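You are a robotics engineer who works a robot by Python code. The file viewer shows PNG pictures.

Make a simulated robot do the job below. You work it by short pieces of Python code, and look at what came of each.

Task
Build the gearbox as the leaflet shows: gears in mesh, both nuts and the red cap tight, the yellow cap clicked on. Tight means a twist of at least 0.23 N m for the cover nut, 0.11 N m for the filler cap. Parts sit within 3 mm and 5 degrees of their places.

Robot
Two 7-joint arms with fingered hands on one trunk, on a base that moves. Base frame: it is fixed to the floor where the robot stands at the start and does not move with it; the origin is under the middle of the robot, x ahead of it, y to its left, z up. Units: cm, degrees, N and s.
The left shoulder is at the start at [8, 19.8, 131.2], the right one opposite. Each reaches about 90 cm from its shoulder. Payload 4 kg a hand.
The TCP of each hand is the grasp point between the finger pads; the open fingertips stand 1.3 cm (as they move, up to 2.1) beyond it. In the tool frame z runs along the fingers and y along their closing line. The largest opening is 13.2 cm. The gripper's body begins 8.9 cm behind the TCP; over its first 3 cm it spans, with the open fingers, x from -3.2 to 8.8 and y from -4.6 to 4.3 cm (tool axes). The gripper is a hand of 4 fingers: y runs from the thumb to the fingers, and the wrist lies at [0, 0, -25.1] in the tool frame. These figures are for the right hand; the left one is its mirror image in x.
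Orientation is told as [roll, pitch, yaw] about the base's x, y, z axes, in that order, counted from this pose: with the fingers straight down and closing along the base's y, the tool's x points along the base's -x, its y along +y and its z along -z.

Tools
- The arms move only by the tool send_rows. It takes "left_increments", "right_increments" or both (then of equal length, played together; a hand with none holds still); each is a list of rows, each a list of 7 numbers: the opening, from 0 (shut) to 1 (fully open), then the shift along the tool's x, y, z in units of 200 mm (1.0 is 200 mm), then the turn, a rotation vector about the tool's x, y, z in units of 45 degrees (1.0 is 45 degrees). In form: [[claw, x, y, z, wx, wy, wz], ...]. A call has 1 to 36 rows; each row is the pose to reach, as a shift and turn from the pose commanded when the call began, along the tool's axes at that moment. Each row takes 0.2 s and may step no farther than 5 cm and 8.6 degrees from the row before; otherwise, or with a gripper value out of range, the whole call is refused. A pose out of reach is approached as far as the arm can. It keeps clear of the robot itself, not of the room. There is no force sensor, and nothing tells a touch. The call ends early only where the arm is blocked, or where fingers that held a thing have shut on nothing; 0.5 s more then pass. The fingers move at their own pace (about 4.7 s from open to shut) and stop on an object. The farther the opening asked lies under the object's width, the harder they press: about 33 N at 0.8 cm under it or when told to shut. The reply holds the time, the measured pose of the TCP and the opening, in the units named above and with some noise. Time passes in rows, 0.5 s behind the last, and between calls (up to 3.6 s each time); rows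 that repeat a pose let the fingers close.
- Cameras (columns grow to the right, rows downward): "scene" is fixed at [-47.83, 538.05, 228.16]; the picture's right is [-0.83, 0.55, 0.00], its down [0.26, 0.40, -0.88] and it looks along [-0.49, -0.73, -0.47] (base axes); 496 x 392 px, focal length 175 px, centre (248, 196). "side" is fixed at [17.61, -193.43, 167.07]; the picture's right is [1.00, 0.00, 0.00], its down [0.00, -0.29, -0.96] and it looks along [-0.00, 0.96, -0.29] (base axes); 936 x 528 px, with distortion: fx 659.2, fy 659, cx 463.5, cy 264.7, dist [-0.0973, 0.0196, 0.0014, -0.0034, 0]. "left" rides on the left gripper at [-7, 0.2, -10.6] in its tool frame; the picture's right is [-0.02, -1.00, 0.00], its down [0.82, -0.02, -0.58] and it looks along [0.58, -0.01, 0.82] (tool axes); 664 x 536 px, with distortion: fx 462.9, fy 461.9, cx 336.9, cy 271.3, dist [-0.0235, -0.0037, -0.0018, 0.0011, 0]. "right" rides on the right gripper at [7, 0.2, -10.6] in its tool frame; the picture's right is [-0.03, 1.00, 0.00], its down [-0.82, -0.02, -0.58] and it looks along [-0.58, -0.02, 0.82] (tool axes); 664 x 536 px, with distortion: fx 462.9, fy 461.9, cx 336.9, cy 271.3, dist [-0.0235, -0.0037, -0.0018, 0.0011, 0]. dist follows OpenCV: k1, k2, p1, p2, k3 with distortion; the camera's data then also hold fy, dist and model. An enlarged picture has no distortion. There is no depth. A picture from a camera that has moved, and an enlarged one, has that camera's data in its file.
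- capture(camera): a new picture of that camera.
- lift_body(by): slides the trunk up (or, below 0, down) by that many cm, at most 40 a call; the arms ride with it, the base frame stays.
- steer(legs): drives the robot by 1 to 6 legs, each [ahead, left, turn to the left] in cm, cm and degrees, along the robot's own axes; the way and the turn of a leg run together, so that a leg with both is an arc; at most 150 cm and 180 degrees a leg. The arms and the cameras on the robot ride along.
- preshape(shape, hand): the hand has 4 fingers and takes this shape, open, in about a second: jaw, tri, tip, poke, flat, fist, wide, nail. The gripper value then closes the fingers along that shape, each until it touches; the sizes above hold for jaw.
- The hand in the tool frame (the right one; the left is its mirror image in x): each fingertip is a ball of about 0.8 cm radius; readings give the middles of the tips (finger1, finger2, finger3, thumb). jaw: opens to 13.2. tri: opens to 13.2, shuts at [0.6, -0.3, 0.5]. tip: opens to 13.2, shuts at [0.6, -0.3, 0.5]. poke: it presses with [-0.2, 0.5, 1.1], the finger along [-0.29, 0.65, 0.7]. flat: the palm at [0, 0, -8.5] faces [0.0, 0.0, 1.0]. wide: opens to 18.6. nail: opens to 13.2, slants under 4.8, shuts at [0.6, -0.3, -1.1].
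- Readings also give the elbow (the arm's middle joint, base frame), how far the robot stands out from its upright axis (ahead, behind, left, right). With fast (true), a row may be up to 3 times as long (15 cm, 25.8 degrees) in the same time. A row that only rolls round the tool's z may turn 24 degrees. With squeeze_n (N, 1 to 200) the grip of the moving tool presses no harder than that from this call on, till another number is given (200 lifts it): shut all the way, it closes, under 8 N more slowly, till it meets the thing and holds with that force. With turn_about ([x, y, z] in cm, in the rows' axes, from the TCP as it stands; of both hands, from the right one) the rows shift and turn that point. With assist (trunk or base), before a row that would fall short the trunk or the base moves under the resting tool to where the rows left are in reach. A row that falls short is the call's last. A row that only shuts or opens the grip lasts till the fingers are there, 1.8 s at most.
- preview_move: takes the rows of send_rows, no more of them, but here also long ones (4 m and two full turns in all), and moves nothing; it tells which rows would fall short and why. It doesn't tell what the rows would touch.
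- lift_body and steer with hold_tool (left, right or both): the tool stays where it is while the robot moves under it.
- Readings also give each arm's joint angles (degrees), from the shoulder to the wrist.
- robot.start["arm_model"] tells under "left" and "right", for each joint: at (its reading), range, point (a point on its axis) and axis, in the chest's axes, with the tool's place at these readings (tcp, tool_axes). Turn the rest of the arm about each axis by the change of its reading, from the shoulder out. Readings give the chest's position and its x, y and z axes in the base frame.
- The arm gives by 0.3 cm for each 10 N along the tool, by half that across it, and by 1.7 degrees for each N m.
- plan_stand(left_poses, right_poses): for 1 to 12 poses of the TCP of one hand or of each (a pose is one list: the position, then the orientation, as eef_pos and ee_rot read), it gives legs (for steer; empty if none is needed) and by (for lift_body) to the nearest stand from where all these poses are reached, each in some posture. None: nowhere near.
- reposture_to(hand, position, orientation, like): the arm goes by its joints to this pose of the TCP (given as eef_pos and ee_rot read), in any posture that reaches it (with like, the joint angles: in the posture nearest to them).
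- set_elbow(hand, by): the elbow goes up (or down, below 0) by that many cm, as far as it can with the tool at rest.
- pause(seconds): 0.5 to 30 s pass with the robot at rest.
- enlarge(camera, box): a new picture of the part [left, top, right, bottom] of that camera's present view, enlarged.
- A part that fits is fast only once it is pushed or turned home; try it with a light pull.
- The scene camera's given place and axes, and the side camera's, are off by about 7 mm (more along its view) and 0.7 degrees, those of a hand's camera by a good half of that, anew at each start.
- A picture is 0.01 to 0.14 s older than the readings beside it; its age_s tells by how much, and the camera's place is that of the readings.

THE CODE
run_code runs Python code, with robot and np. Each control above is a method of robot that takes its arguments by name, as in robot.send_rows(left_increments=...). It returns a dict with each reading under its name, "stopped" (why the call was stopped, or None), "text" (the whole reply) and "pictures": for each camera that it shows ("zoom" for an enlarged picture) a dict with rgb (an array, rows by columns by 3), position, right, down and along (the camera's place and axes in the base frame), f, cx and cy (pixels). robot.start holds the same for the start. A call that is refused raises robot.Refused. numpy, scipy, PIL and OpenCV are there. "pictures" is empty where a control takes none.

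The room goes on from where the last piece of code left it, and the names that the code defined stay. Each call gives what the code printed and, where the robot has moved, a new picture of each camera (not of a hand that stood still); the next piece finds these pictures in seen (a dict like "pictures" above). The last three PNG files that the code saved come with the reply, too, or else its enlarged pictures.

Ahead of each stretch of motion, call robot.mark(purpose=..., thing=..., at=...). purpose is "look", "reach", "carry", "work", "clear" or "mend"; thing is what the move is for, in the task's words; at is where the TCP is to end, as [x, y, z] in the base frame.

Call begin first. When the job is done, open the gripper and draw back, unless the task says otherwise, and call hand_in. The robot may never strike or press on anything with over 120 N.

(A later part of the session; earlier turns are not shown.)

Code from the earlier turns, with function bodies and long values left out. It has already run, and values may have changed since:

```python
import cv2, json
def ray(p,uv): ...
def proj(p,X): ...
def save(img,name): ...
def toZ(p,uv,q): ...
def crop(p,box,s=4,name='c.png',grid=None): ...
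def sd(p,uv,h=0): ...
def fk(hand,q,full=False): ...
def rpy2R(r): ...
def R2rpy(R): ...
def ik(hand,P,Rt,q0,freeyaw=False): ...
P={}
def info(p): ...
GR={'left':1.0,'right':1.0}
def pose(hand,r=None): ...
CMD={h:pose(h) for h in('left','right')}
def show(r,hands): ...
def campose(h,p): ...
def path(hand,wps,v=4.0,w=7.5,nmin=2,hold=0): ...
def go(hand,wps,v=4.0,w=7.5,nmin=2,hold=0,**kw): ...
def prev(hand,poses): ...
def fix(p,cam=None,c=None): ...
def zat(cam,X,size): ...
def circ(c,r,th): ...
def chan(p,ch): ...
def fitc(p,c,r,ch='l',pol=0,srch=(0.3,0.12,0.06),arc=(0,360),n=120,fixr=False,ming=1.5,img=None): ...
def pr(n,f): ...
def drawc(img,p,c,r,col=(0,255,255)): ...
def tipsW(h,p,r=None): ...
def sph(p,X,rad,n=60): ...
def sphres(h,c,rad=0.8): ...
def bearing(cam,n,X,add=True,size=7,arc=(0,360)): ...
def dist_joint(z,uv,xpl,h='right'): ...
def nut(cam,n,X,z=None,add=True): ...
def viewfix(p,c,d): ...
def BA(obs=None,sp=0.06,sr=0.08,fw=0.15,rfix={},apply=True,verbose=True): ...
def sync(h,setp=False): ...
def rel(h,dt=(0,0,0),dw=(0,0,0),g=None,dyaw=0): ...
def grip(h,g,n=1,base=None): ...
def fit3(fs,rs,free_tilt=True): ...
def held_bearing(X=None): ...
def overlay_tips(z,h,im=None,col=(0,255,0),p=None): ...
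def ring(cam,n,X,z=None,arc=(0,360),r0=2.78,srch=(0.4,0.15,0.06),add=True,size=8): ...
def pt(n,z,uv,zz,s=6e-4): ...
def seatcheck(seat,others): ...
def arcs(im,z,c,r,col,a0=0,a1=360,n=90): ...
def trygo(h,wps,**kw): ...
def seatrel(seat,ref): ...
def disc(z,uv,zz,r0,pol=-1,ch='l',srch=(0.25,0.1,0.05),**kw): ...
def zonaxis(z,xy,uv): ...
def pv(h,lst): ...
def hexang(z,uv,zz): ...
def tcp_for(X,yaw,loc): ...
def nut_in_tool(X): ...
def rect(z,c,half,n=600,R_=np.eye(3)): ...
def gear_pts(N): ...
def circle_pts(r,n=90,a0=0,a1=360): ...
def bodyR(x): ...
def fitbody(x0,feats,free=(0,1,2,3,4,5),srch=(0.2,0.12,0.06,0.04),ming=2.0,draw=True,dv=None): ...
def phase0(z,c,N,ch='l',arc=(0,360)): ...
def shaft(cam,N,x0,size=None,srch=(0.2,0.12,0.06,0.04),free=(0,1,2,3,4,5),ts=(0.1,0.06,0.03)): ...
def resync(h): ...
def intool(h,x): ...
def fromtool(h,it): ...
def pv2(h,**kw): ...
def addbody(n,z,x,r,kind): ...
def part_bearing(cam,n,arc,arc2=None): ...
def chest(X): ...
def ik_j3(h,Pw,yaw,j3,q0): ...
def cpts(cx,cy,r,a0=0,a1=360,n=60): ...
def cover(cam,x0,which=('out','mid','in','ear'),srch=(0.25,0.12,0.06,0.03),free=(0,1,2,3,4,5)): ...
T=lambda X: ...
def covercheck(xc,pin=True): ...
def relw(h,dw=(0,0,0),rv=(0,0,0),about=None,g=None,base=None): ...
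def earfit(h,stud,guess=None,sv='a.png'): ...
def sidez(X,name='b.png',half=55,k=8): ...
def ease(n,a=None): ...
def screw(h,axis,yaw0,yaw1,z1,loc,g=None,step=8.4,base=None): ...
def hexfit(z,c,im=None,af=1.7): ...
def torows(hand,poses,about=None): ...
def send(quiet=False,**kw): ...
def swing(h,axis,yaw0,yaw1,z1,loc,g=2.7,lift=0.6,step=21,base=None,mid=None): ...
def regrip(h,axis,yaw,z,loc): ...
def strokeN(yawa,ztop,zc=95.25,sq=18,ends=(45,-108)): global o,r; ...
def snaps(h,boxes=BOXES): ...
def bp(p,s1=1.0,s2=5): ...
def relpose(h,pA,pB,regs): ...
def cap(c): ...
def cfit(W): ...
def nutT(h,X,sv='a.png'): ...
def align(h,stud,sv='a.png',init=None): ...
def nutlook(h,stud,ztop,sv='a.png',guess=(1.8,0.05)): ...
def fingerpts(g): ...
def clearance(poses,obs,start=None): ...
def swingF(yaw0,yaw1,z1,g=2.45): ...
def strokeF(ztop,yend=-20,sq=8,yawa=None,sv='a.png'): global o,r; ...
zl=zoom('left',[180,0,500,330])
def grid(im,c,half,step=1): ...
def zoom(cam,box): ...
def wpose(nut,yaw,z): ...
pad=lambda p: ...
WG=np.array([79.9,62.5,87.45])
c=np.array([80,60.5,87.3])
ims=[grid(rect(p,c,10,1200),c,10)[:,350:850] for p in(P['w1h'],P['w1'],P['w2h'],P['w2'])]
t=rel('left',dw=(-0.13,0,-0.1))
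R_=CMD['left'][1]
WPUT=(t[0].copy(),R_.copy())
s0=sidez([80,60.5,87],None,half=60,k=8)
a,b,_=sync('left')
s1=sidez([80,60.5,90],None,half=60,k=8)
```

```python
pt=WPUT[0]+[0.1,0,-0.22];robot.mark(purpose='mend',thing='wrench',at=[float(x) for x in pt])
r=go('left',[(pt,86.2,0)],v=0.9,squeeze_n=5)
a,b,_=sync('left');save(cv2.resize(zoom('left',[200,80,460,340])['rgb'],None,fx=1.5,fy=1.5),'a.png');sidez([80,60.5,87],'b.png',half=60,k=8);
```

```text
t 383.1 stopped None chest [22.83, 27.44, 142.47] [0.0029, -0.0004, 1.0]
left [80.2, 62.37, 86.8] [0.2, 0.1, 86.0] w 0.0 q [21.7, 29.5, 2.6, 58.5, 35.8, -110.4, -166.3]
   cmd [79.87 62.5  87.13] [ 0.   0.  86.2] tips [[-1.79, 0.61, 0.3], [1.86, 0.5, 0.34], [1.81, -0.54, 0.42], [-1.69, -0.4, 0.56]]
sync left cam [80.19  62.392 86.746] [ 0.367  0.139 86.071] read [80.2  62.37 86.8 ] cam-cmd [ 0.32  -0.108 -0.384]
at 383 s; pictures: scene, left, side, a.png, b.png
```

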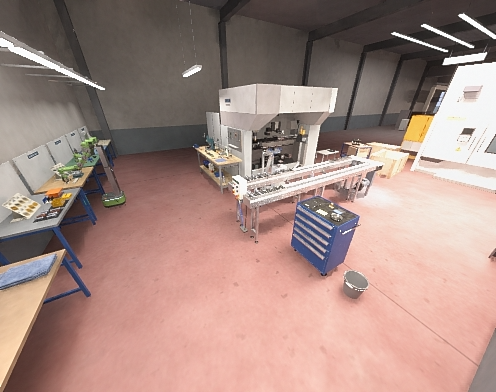

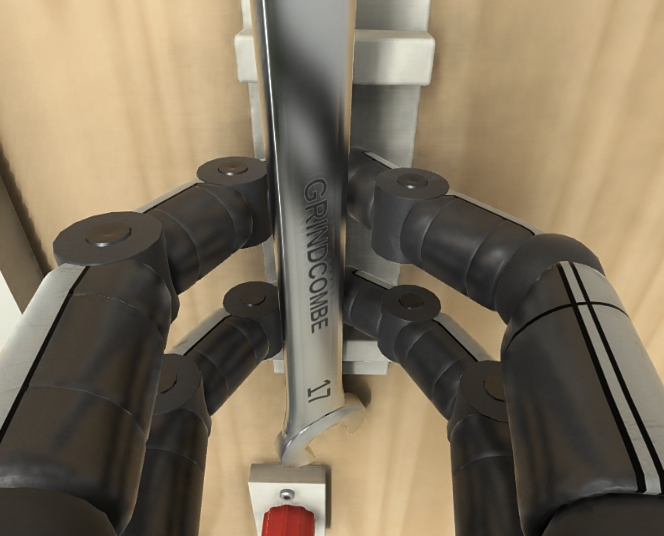

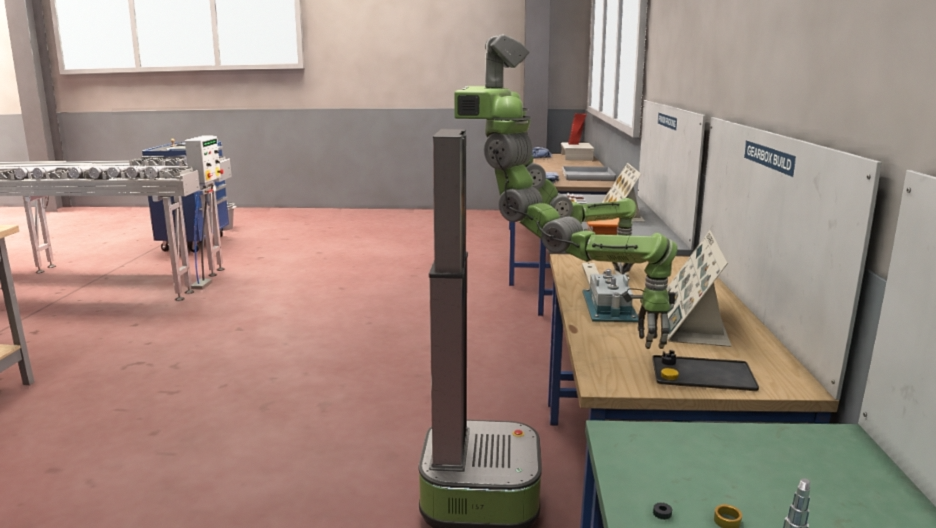

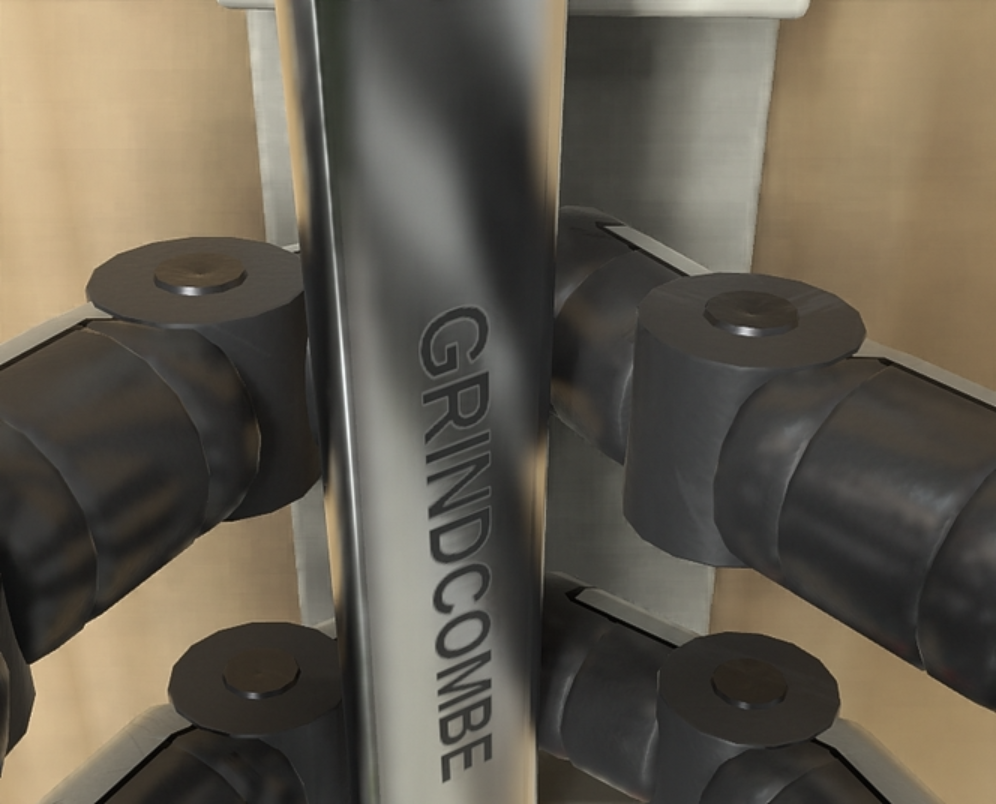

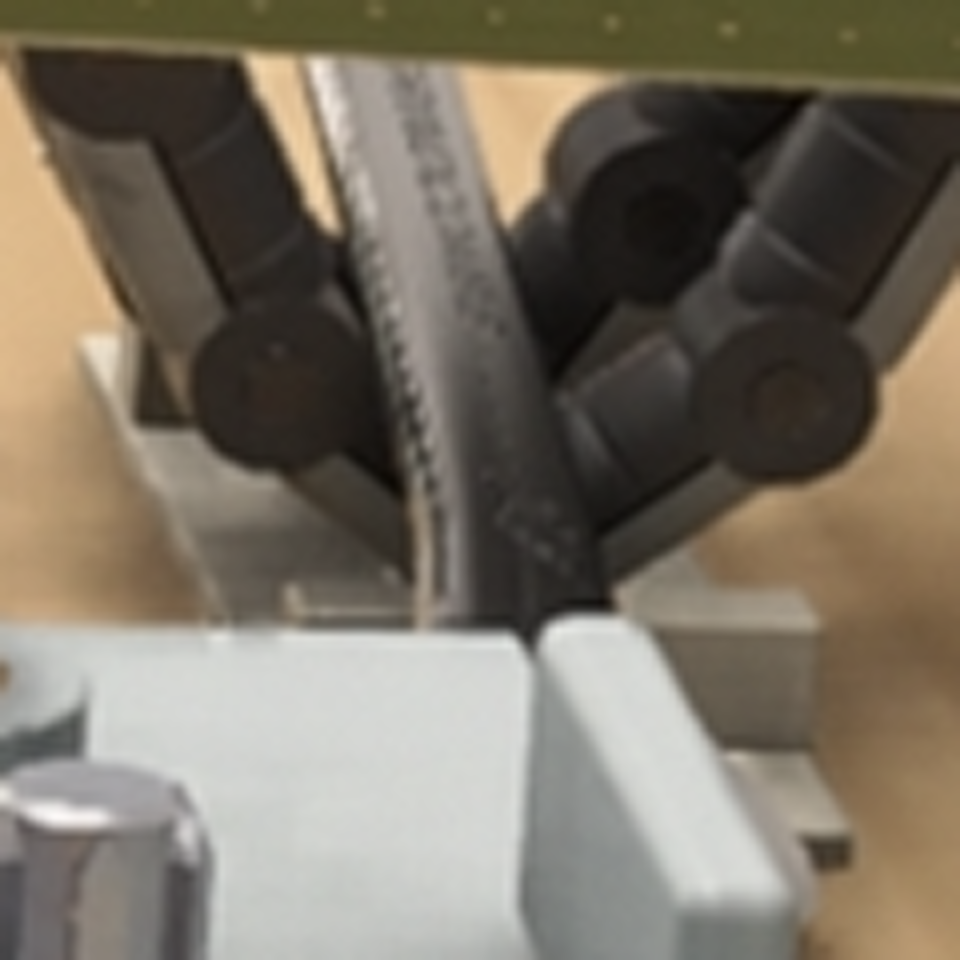

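```python
pf_=cap('left');s=zat('side',[80,60.5,87],7);u0=np.ravel(proj(fix(s),np.array([[80,60.5,87.]]))).round()
def tri2(pa,ua,pb,ub):
    A=np.zeros((3,3));B=np.zeros(3)
    for p,u in((pa,ua),(pb,ub)):
        f=fix(p);v=np.ravel(ray(f,u));v=v/np.linalg.norm(v);M=np.eye(3)-np.outer(v,v);A+=M;B+=M@f['position']
    return np.linalg.solve(A,B)
sd=lambda u:u0-60+(np.array(u)+.5)/8-.5
print('E now',tri2(pf_,(319,328),s,sd((485,325))),'before',tri2(P['w2h'],np.ravel(proj(fix(P['w2h']),np.array([[80.03,61.45,87.3]]))),s,sd((490,422))))
print('17 now',tri2(pf_,(319,392),s,sd((545,540))),'before',tri2(P['w2h'],np.ravel(proj(fix(P['w2h']),np.array([[79.75,57.7,87.3]]))),s,sd((555,555))))
```

```text
E now [79.846 60.772 88.324] before [80.119 61.387 87.25 ]
17 now [79.586 57.189 87.516] before [79.825 57.615 87.247]
at 383 s; pictures: 1226_zoom.png
```

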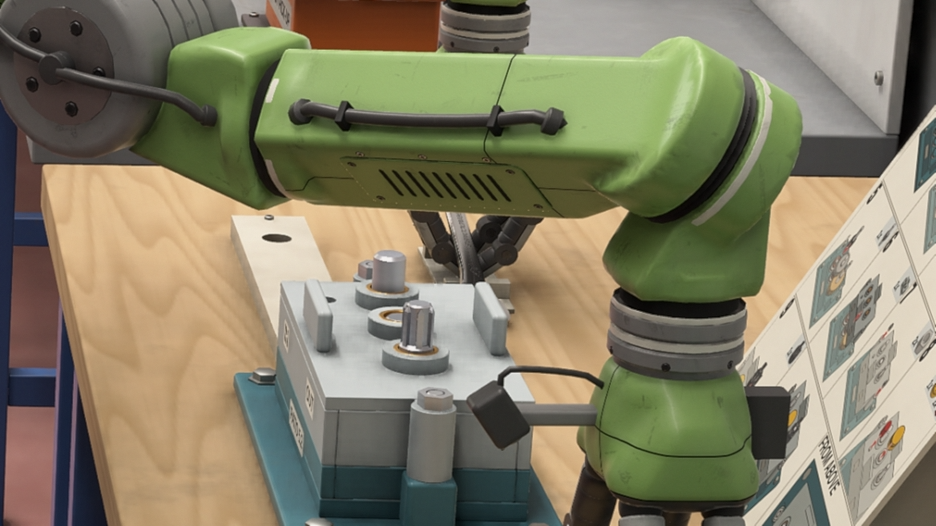

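```python
p0,R_=CMD['left'];r=send(left=[(p0,R_,g_/13.2) for g_ in(1.3,1.8,2.4,3.2)],squeeze_n=5)
a,b,_=sync('left');P['w5h']=zoom('left',[180,20,520,360]);P['w5']=zat('left',[79.8,53.5,87.2],6)
c=np.array([80,60.5,87.25]);ims=[grid(rect(p,c,10,1200),c,10)[:,350:850] for p in(P['w2h'],P['w2'],P['w5h'],P['w5'])]
save(np.hstack(ims),'a.png');sidez([80,60.5,87],'b.png',half=60,k=8);
```

```text
t 385.1 stopped None chest [22.81, 27.43, 142.47] [0.0027, -0.0005, 1.0]
left [80.22, 62.46, 86.89] [0.1, 0.1, 86.0] w 3.19 q [21.7, 29.4, 2.7, 58.6, 35.9, -110.5, -166.2]
   cmd [79.87 62.5  87.13] [ 0.   0.  86.2] tips [[-1.88, 2.43, 0.55], [1.88, 2.46, 0.46], [1.82, -2.37, 0.5], [-1.77, -2.28, 0.51]]
sync left cam [80.271 62.558 86.832] [ 0.305  0.103 86.059] read [80.22 62.46 86.89] cam-cmd [ 0.401  0.058 -0.298]
at 385 s; pictures: scene, left, side, a.png, b.png
```

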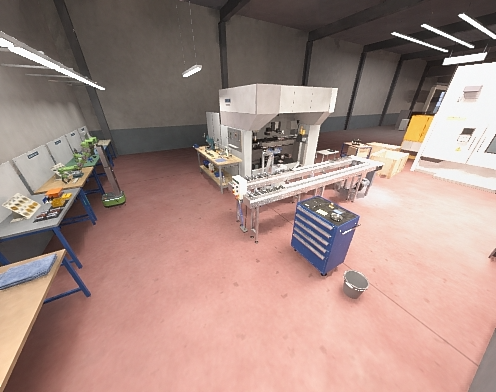

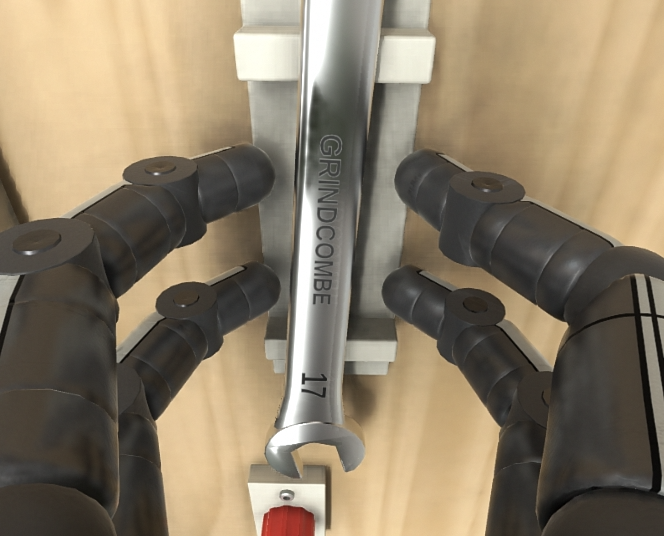

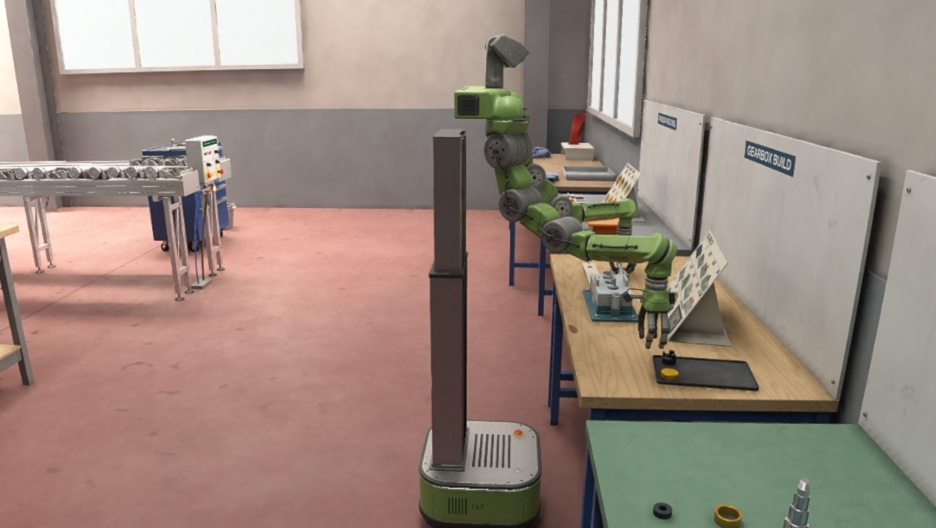

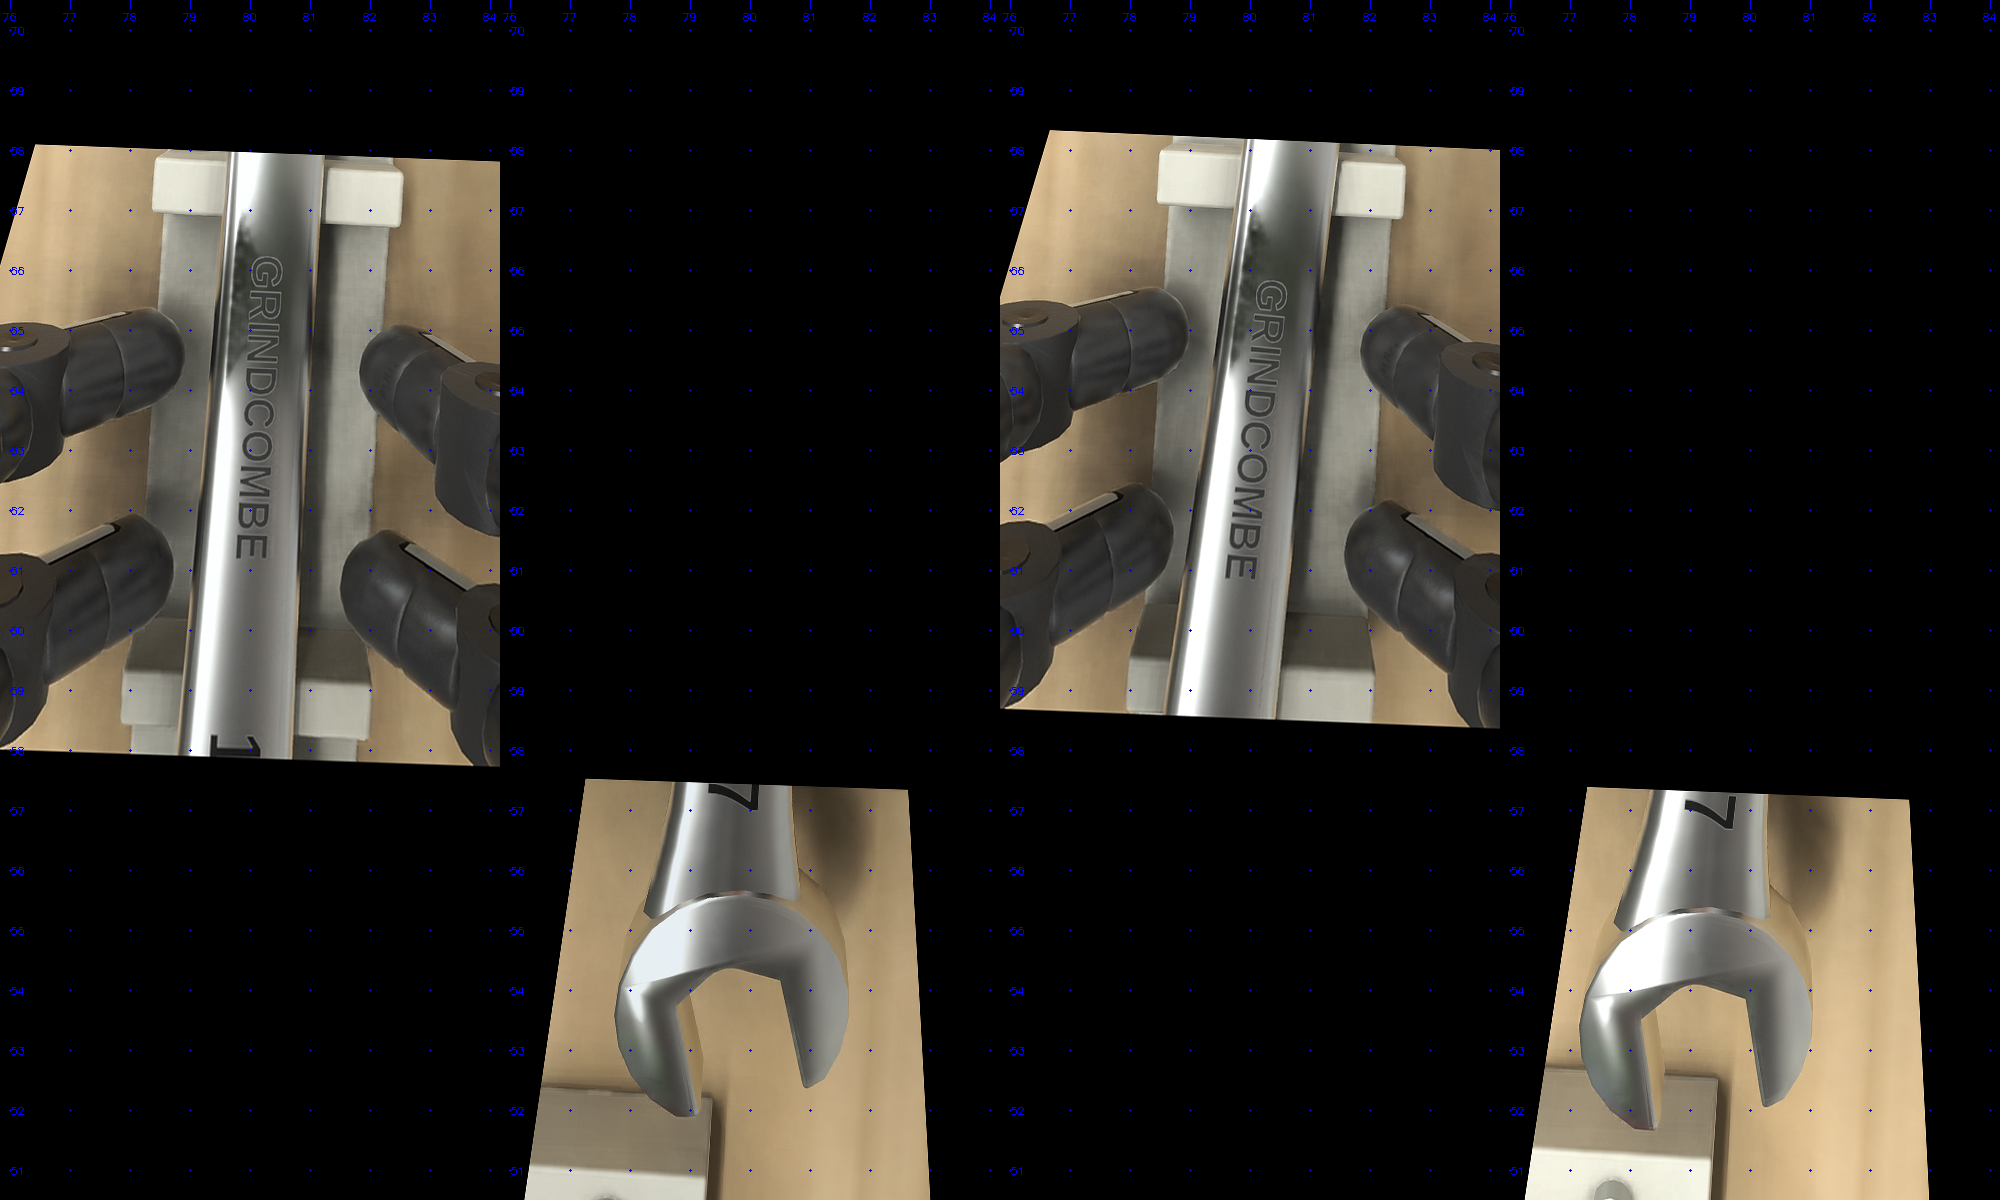

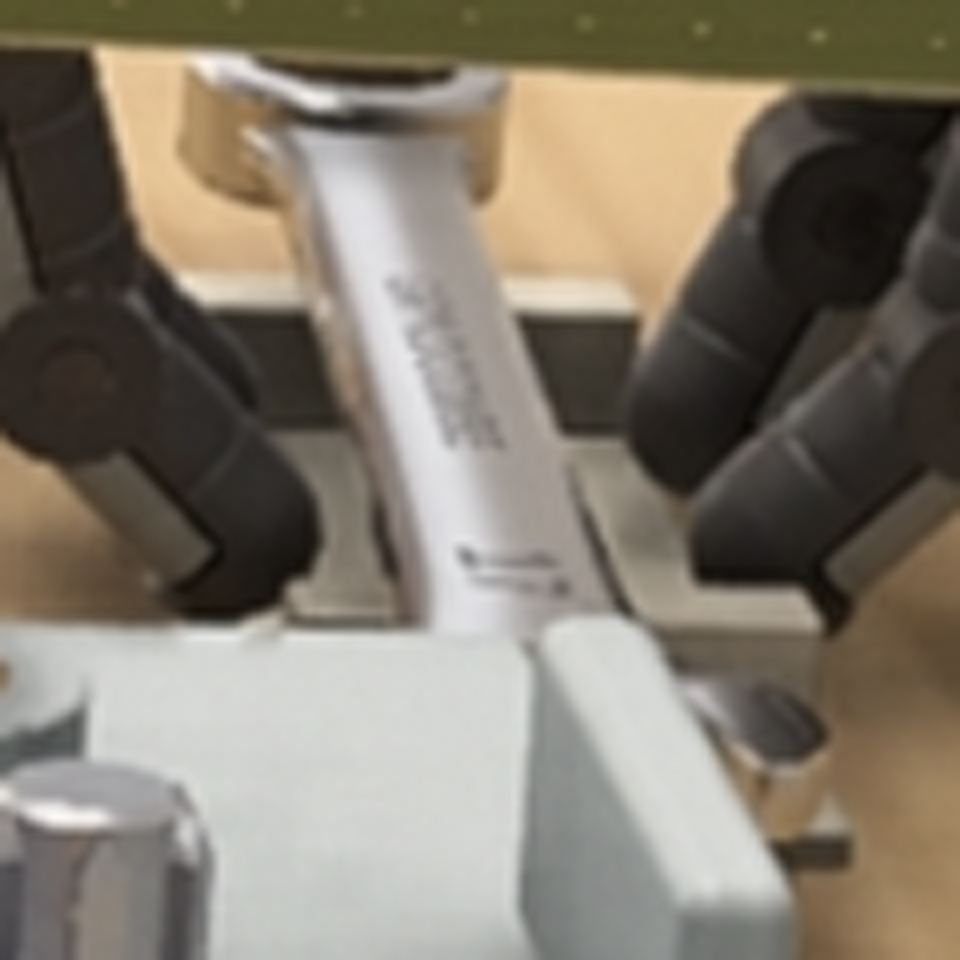

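```python
t=rel('left',dw=(-0.36,-0.78,0.38),dyaw=-2.0);robot.mark(purpose='reach',thing='wrench',at=[float(x) for x in t[0]])
r=trygo('left',[(t[0],t[1],2.6)],v=0.6)
a,b,_=sync('left');P['w6h']=zoom('left',[180,20,520,360])
save(grid(rect(P['w6h'],[80,62,87.0],5,900),[80,62,87.0],5),'a.png');sidez([80,60.5,87],'b.png',half=60,k=8);
```

```text
2 rows every row is in reach
left fingertips at the last pose, as now bent (base frame): [[77.7, 63.7, 86.8], [77.3, 60.1, 86.8], [82.0, 59.6, 86.8], [82.4, 63.2, 86.8]]
t 386.0 stopped None chest [22.78, 27.4, 142.47] [0.0026, -0.0007, 1.0]
left [79.94, 61.61, 87.24] [0.2, -0.1, 84.2] w 2.54 q [20.9, 27.9, 3.6, 60.4, 36.6, -112.2, -166.4]
   cmd [79.51 61.72 87.51] [ 0.   0.  84.2] tips [[-1.76, 2.0, 0.46], [1.78, 2.03, 0.48], [1.77, -2.13, 0.52], [-1.82, -2.02, 0.44]]
sync left cam [79.888 61.711 87.047] [ 0.437 -0.095 84.238] read [79.94 61.61 87.24] cam-cmd [ 0.378 -0.009 -0.463]
at 386 s; pictures: scene, left, side, a.png, b.png
```

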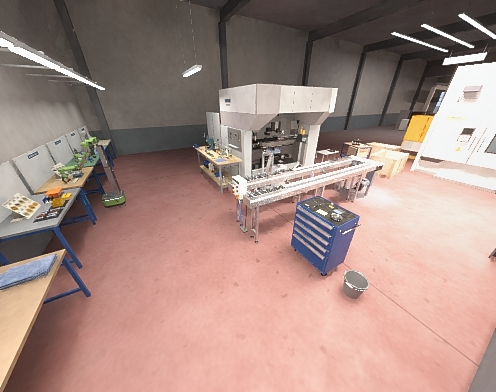

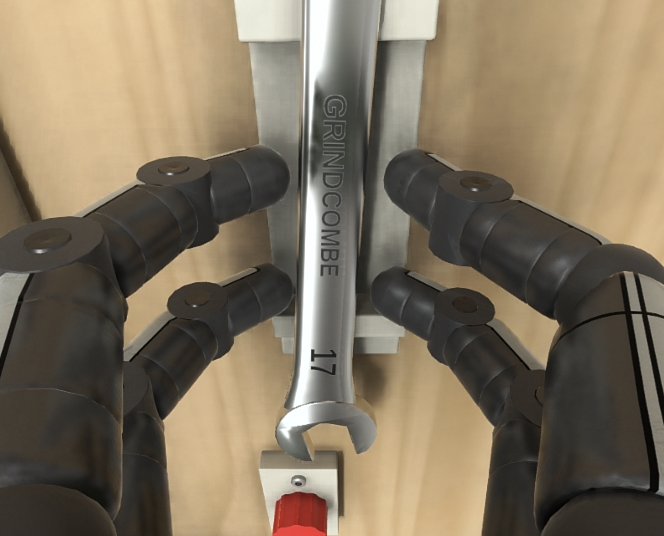

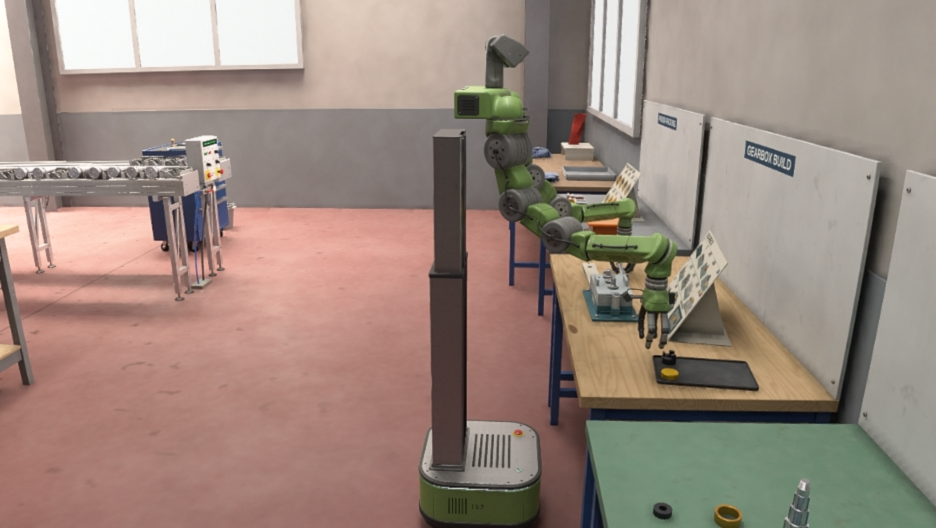

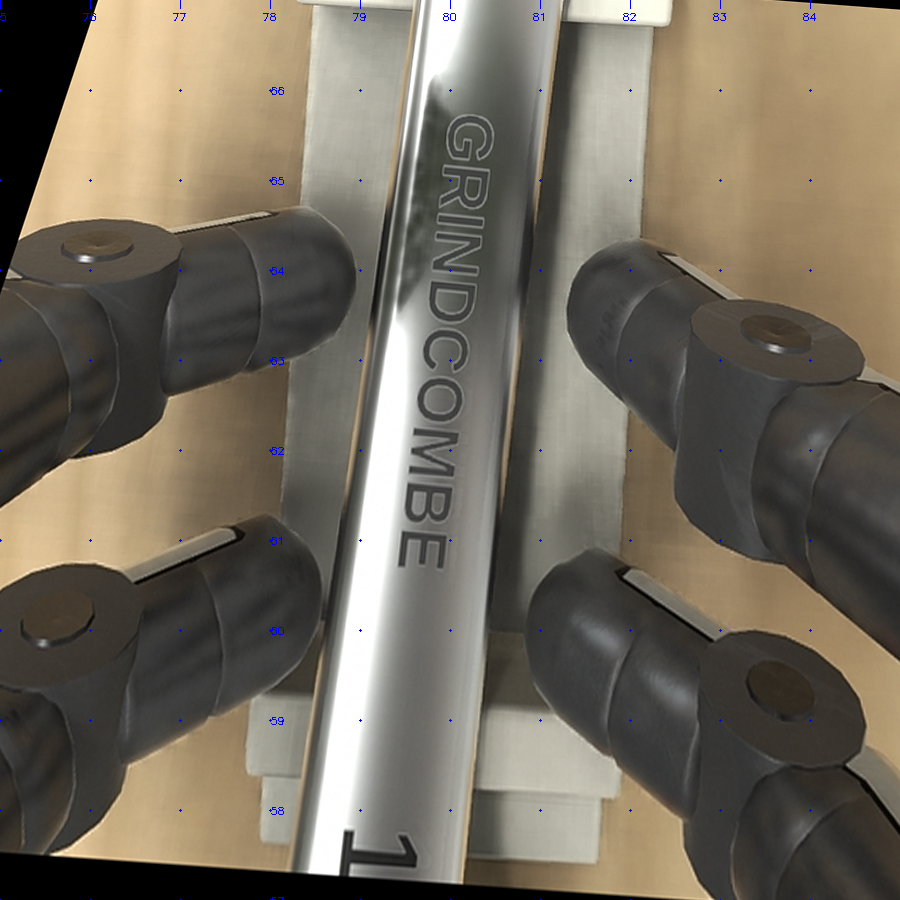

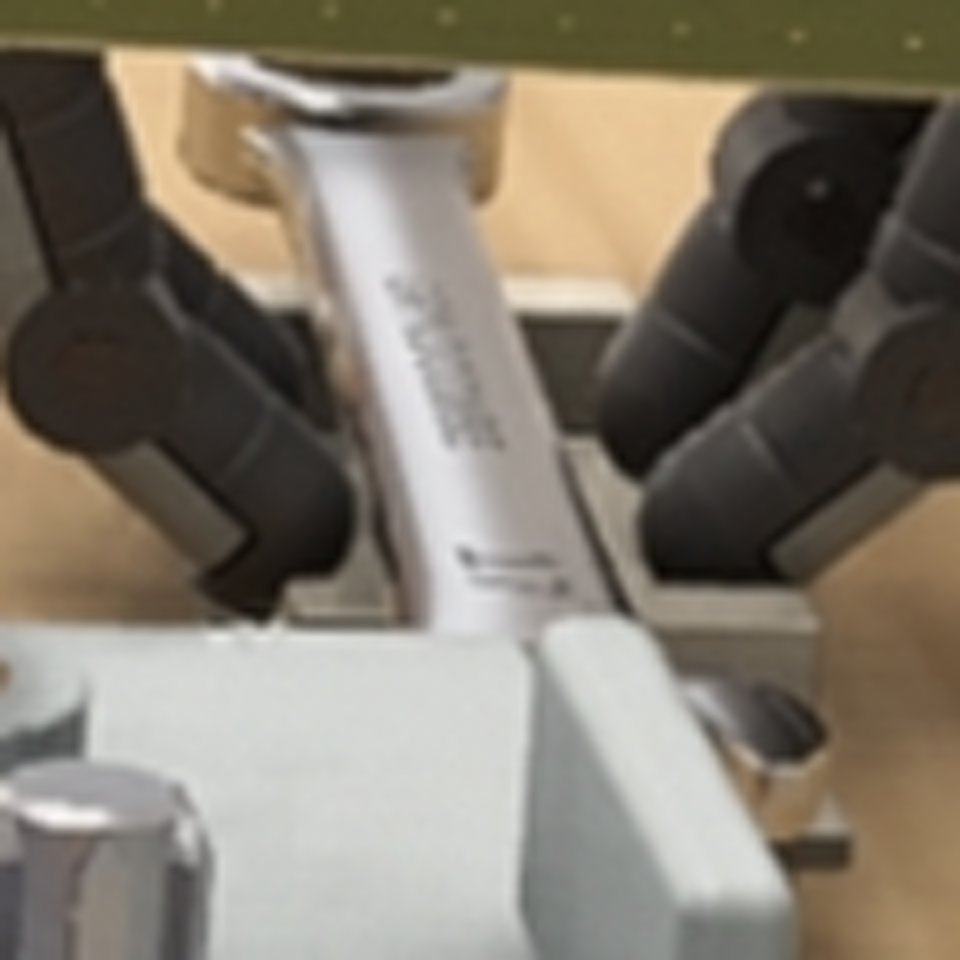

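```python
t=rel('left',dw=(-0.13,0,0.06));R_=CMD['left'][1];WPUT=(t[0].copy(),R_.copy())
r=send(left=[(t[0],R_,GR['left']),(t[0],R_,0.)],squeeze_n=5)
a,b,_=sync('left');P['w7']=zat('left',a+b@np.array([8.6,0,0.1]),6);save(P['w7']['rgb'],'a.png');sidez([80,60.5,87],'b.png',half=60,k=8);
```

```text
t 387.2 stopped None chest [22.82, 27.43, 142.47] [0.0028, -0.0005, 1.0]
left [79.71, 61.76, 87.27] [0.3, 0.0, 84.2] w 1.38 q [21.0, 27.4, 3.9, 61.0, 36.9, -112.8, -166.2]
   cmd [79.38 61.72 87.57] [ 0.   0.  84.2] tips [[-1.83, 1.6, 0.52], [1.75, 1.5, 0.45], [1.8, -1.43, 0.5], [-1.77, -1.39, 0.52]]
sync left cam [79.86  61.674 87.225] [ 0.35  -0.117 84.208] read [79.71 61.76 87.27] cam-cmd [ 0.48  -0.046 -0.345]
at 387 s; pictures: scene, left, side, a.png, b.png
```

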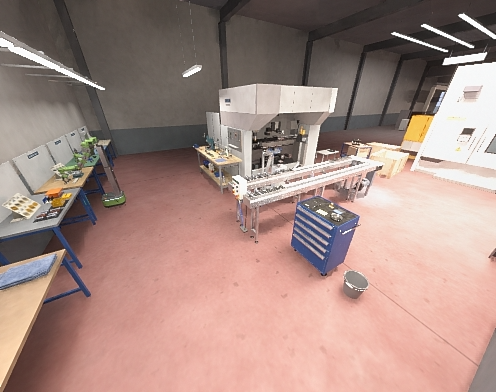

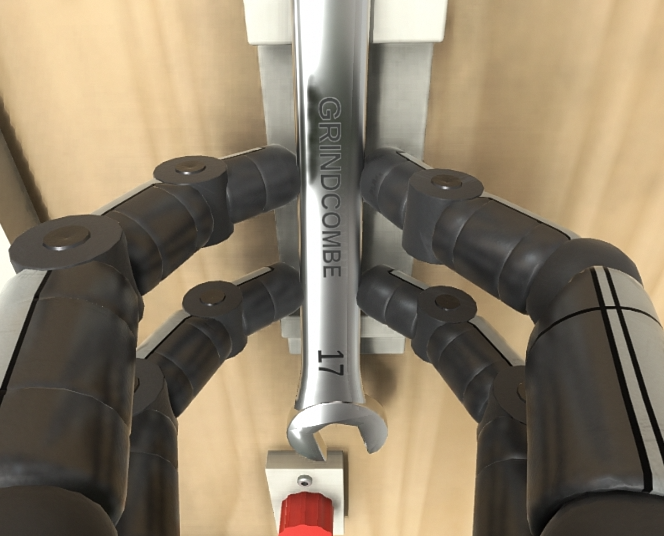

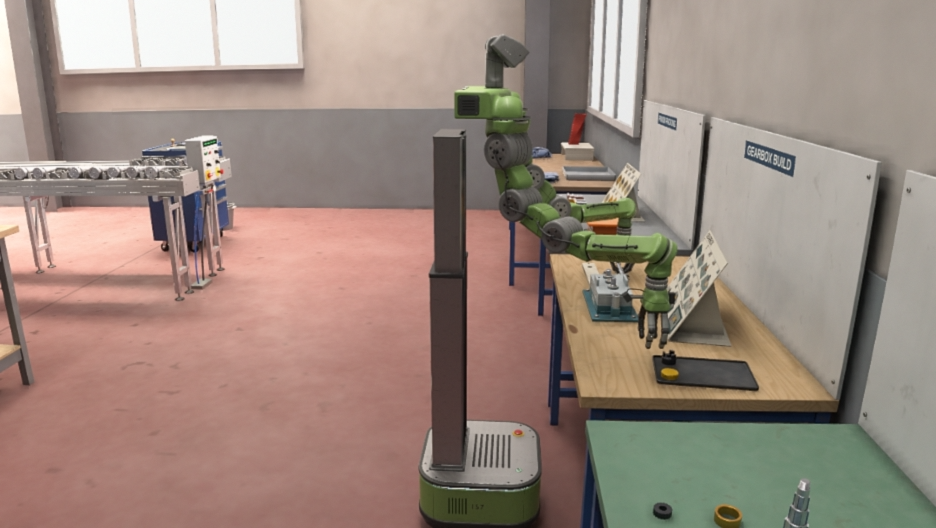

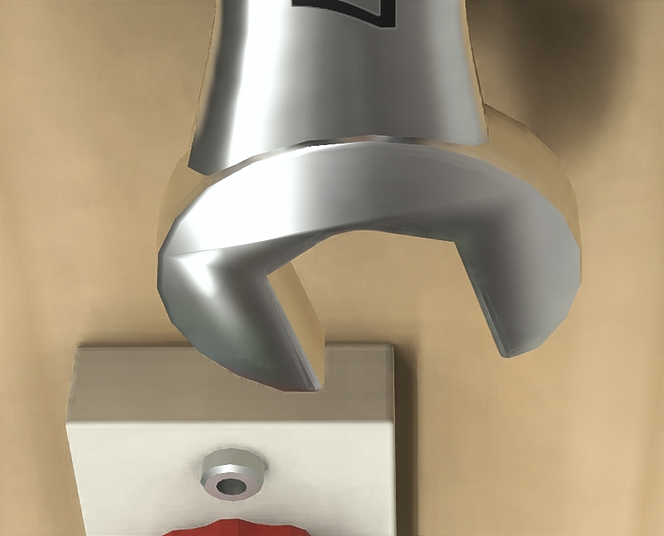

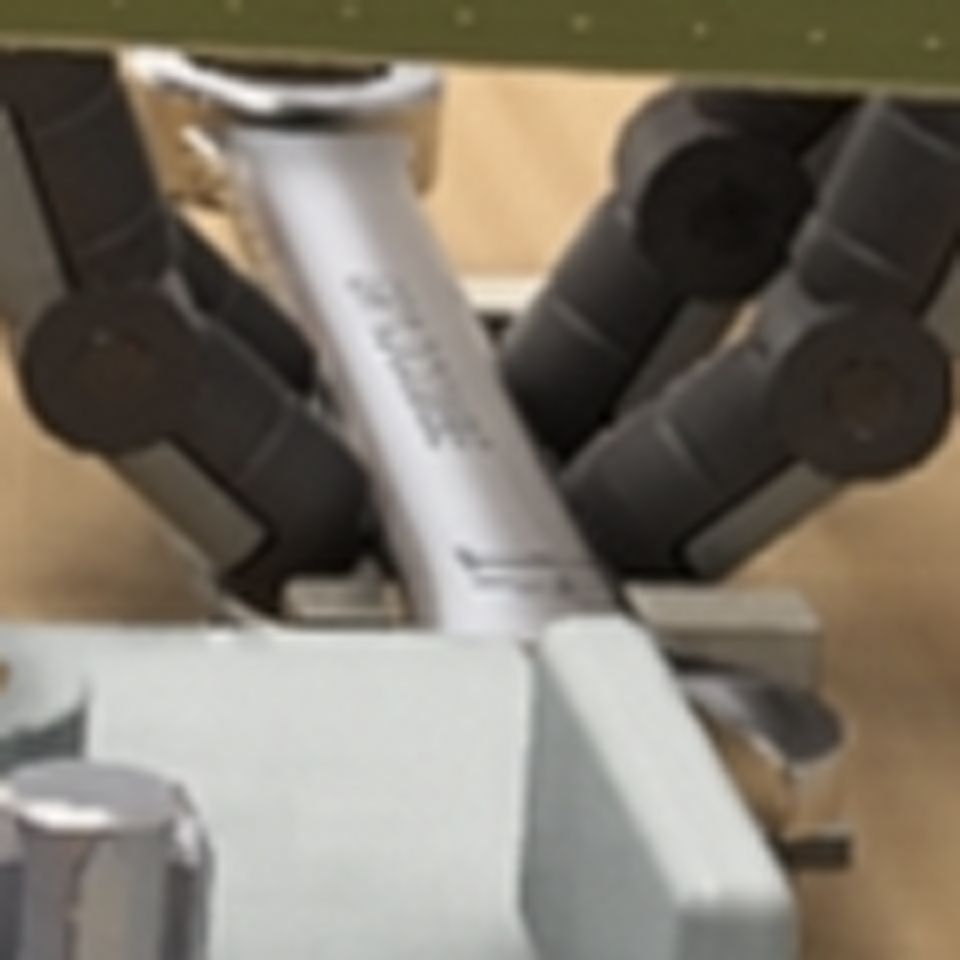

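```python
def totool(h,z,uv,zt):
    a,b=campose(h,z);f=fix(z);o=b.T@(f['position']-a);V=np.atleast_2d(ray(f,np.array(uv,float)))@b;return o+V*((zt-o[2])/V[:,2])[:,None]
HU=[(314,390),(267,274),(362,230),(456,241),(503,357),(580,280),(160,272),(372,139)]
HT=totool('left',P['w7'],HU,0.17);print(HT)
WB=[265,370,415,491]
def headview(name='a.png',extra=None):
    z=zoom('left',WB);im=cv2.resize(z['rgb'],None,fx=2,fy=2,interpolation=cv2.INTER_CUBIC);a,b=campose('left',z)
    for u in proj(fix(z),a+HT@b.T): cv2.circle(im,(int(round(2*u[0]+.5)),int(round(2*u[1]+.5))),3,(0,255,0),-1)
    if name: save(im,name)
    return z,im
P['w7b'],_=headview(None)
robot.mark(purpose='carry',thing='wrench',at=[67.3,45.9,94.6])
r=send(left=[(WPUT[0]+[0,0,d],R_,0.) for d in(0.3,0.9,1.5)],squeeze_n=5)
z,im=headview();sidez([80,60.5,87],'b.png',half=60,k=8);
```

```text
[[10.651  0.177  0.17 ]
 [ 8.79   0.629  0.17 ]
 [ 8.115 -0.239  0.17 ]
 [ 8.256 -1.101  0.17 ]
 [10.055 -1.648  0.17 ]
 [ 8.815 -2.286  0.17 ]
 [ 8.782  1.621  0.17 ]
 [ 6.842 -0.297  0.17 ]]
t 388.1 stopped None chest [22.81, 27.43, 142.47] [0.0027, -0.0005, 1.0]
left [79.74, 61.65, 88.86] [0.2, -0.1, 84.2] w 1.38 q [21.0, 26.0, 6.0, 63.3, 39.3, -117.2, -163.8]
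   cmd [79.38 61.72 89.07] [ 0.   0.  84.2] tips [[-1.83, 1.6, 0.52], [1.75, 1.5, 0.45], [1.8, -1.43, 0.5], [-1.77, -1.39, 0.52]]
at 388 s; pictures: scene, left, side, a.png, b.png
```

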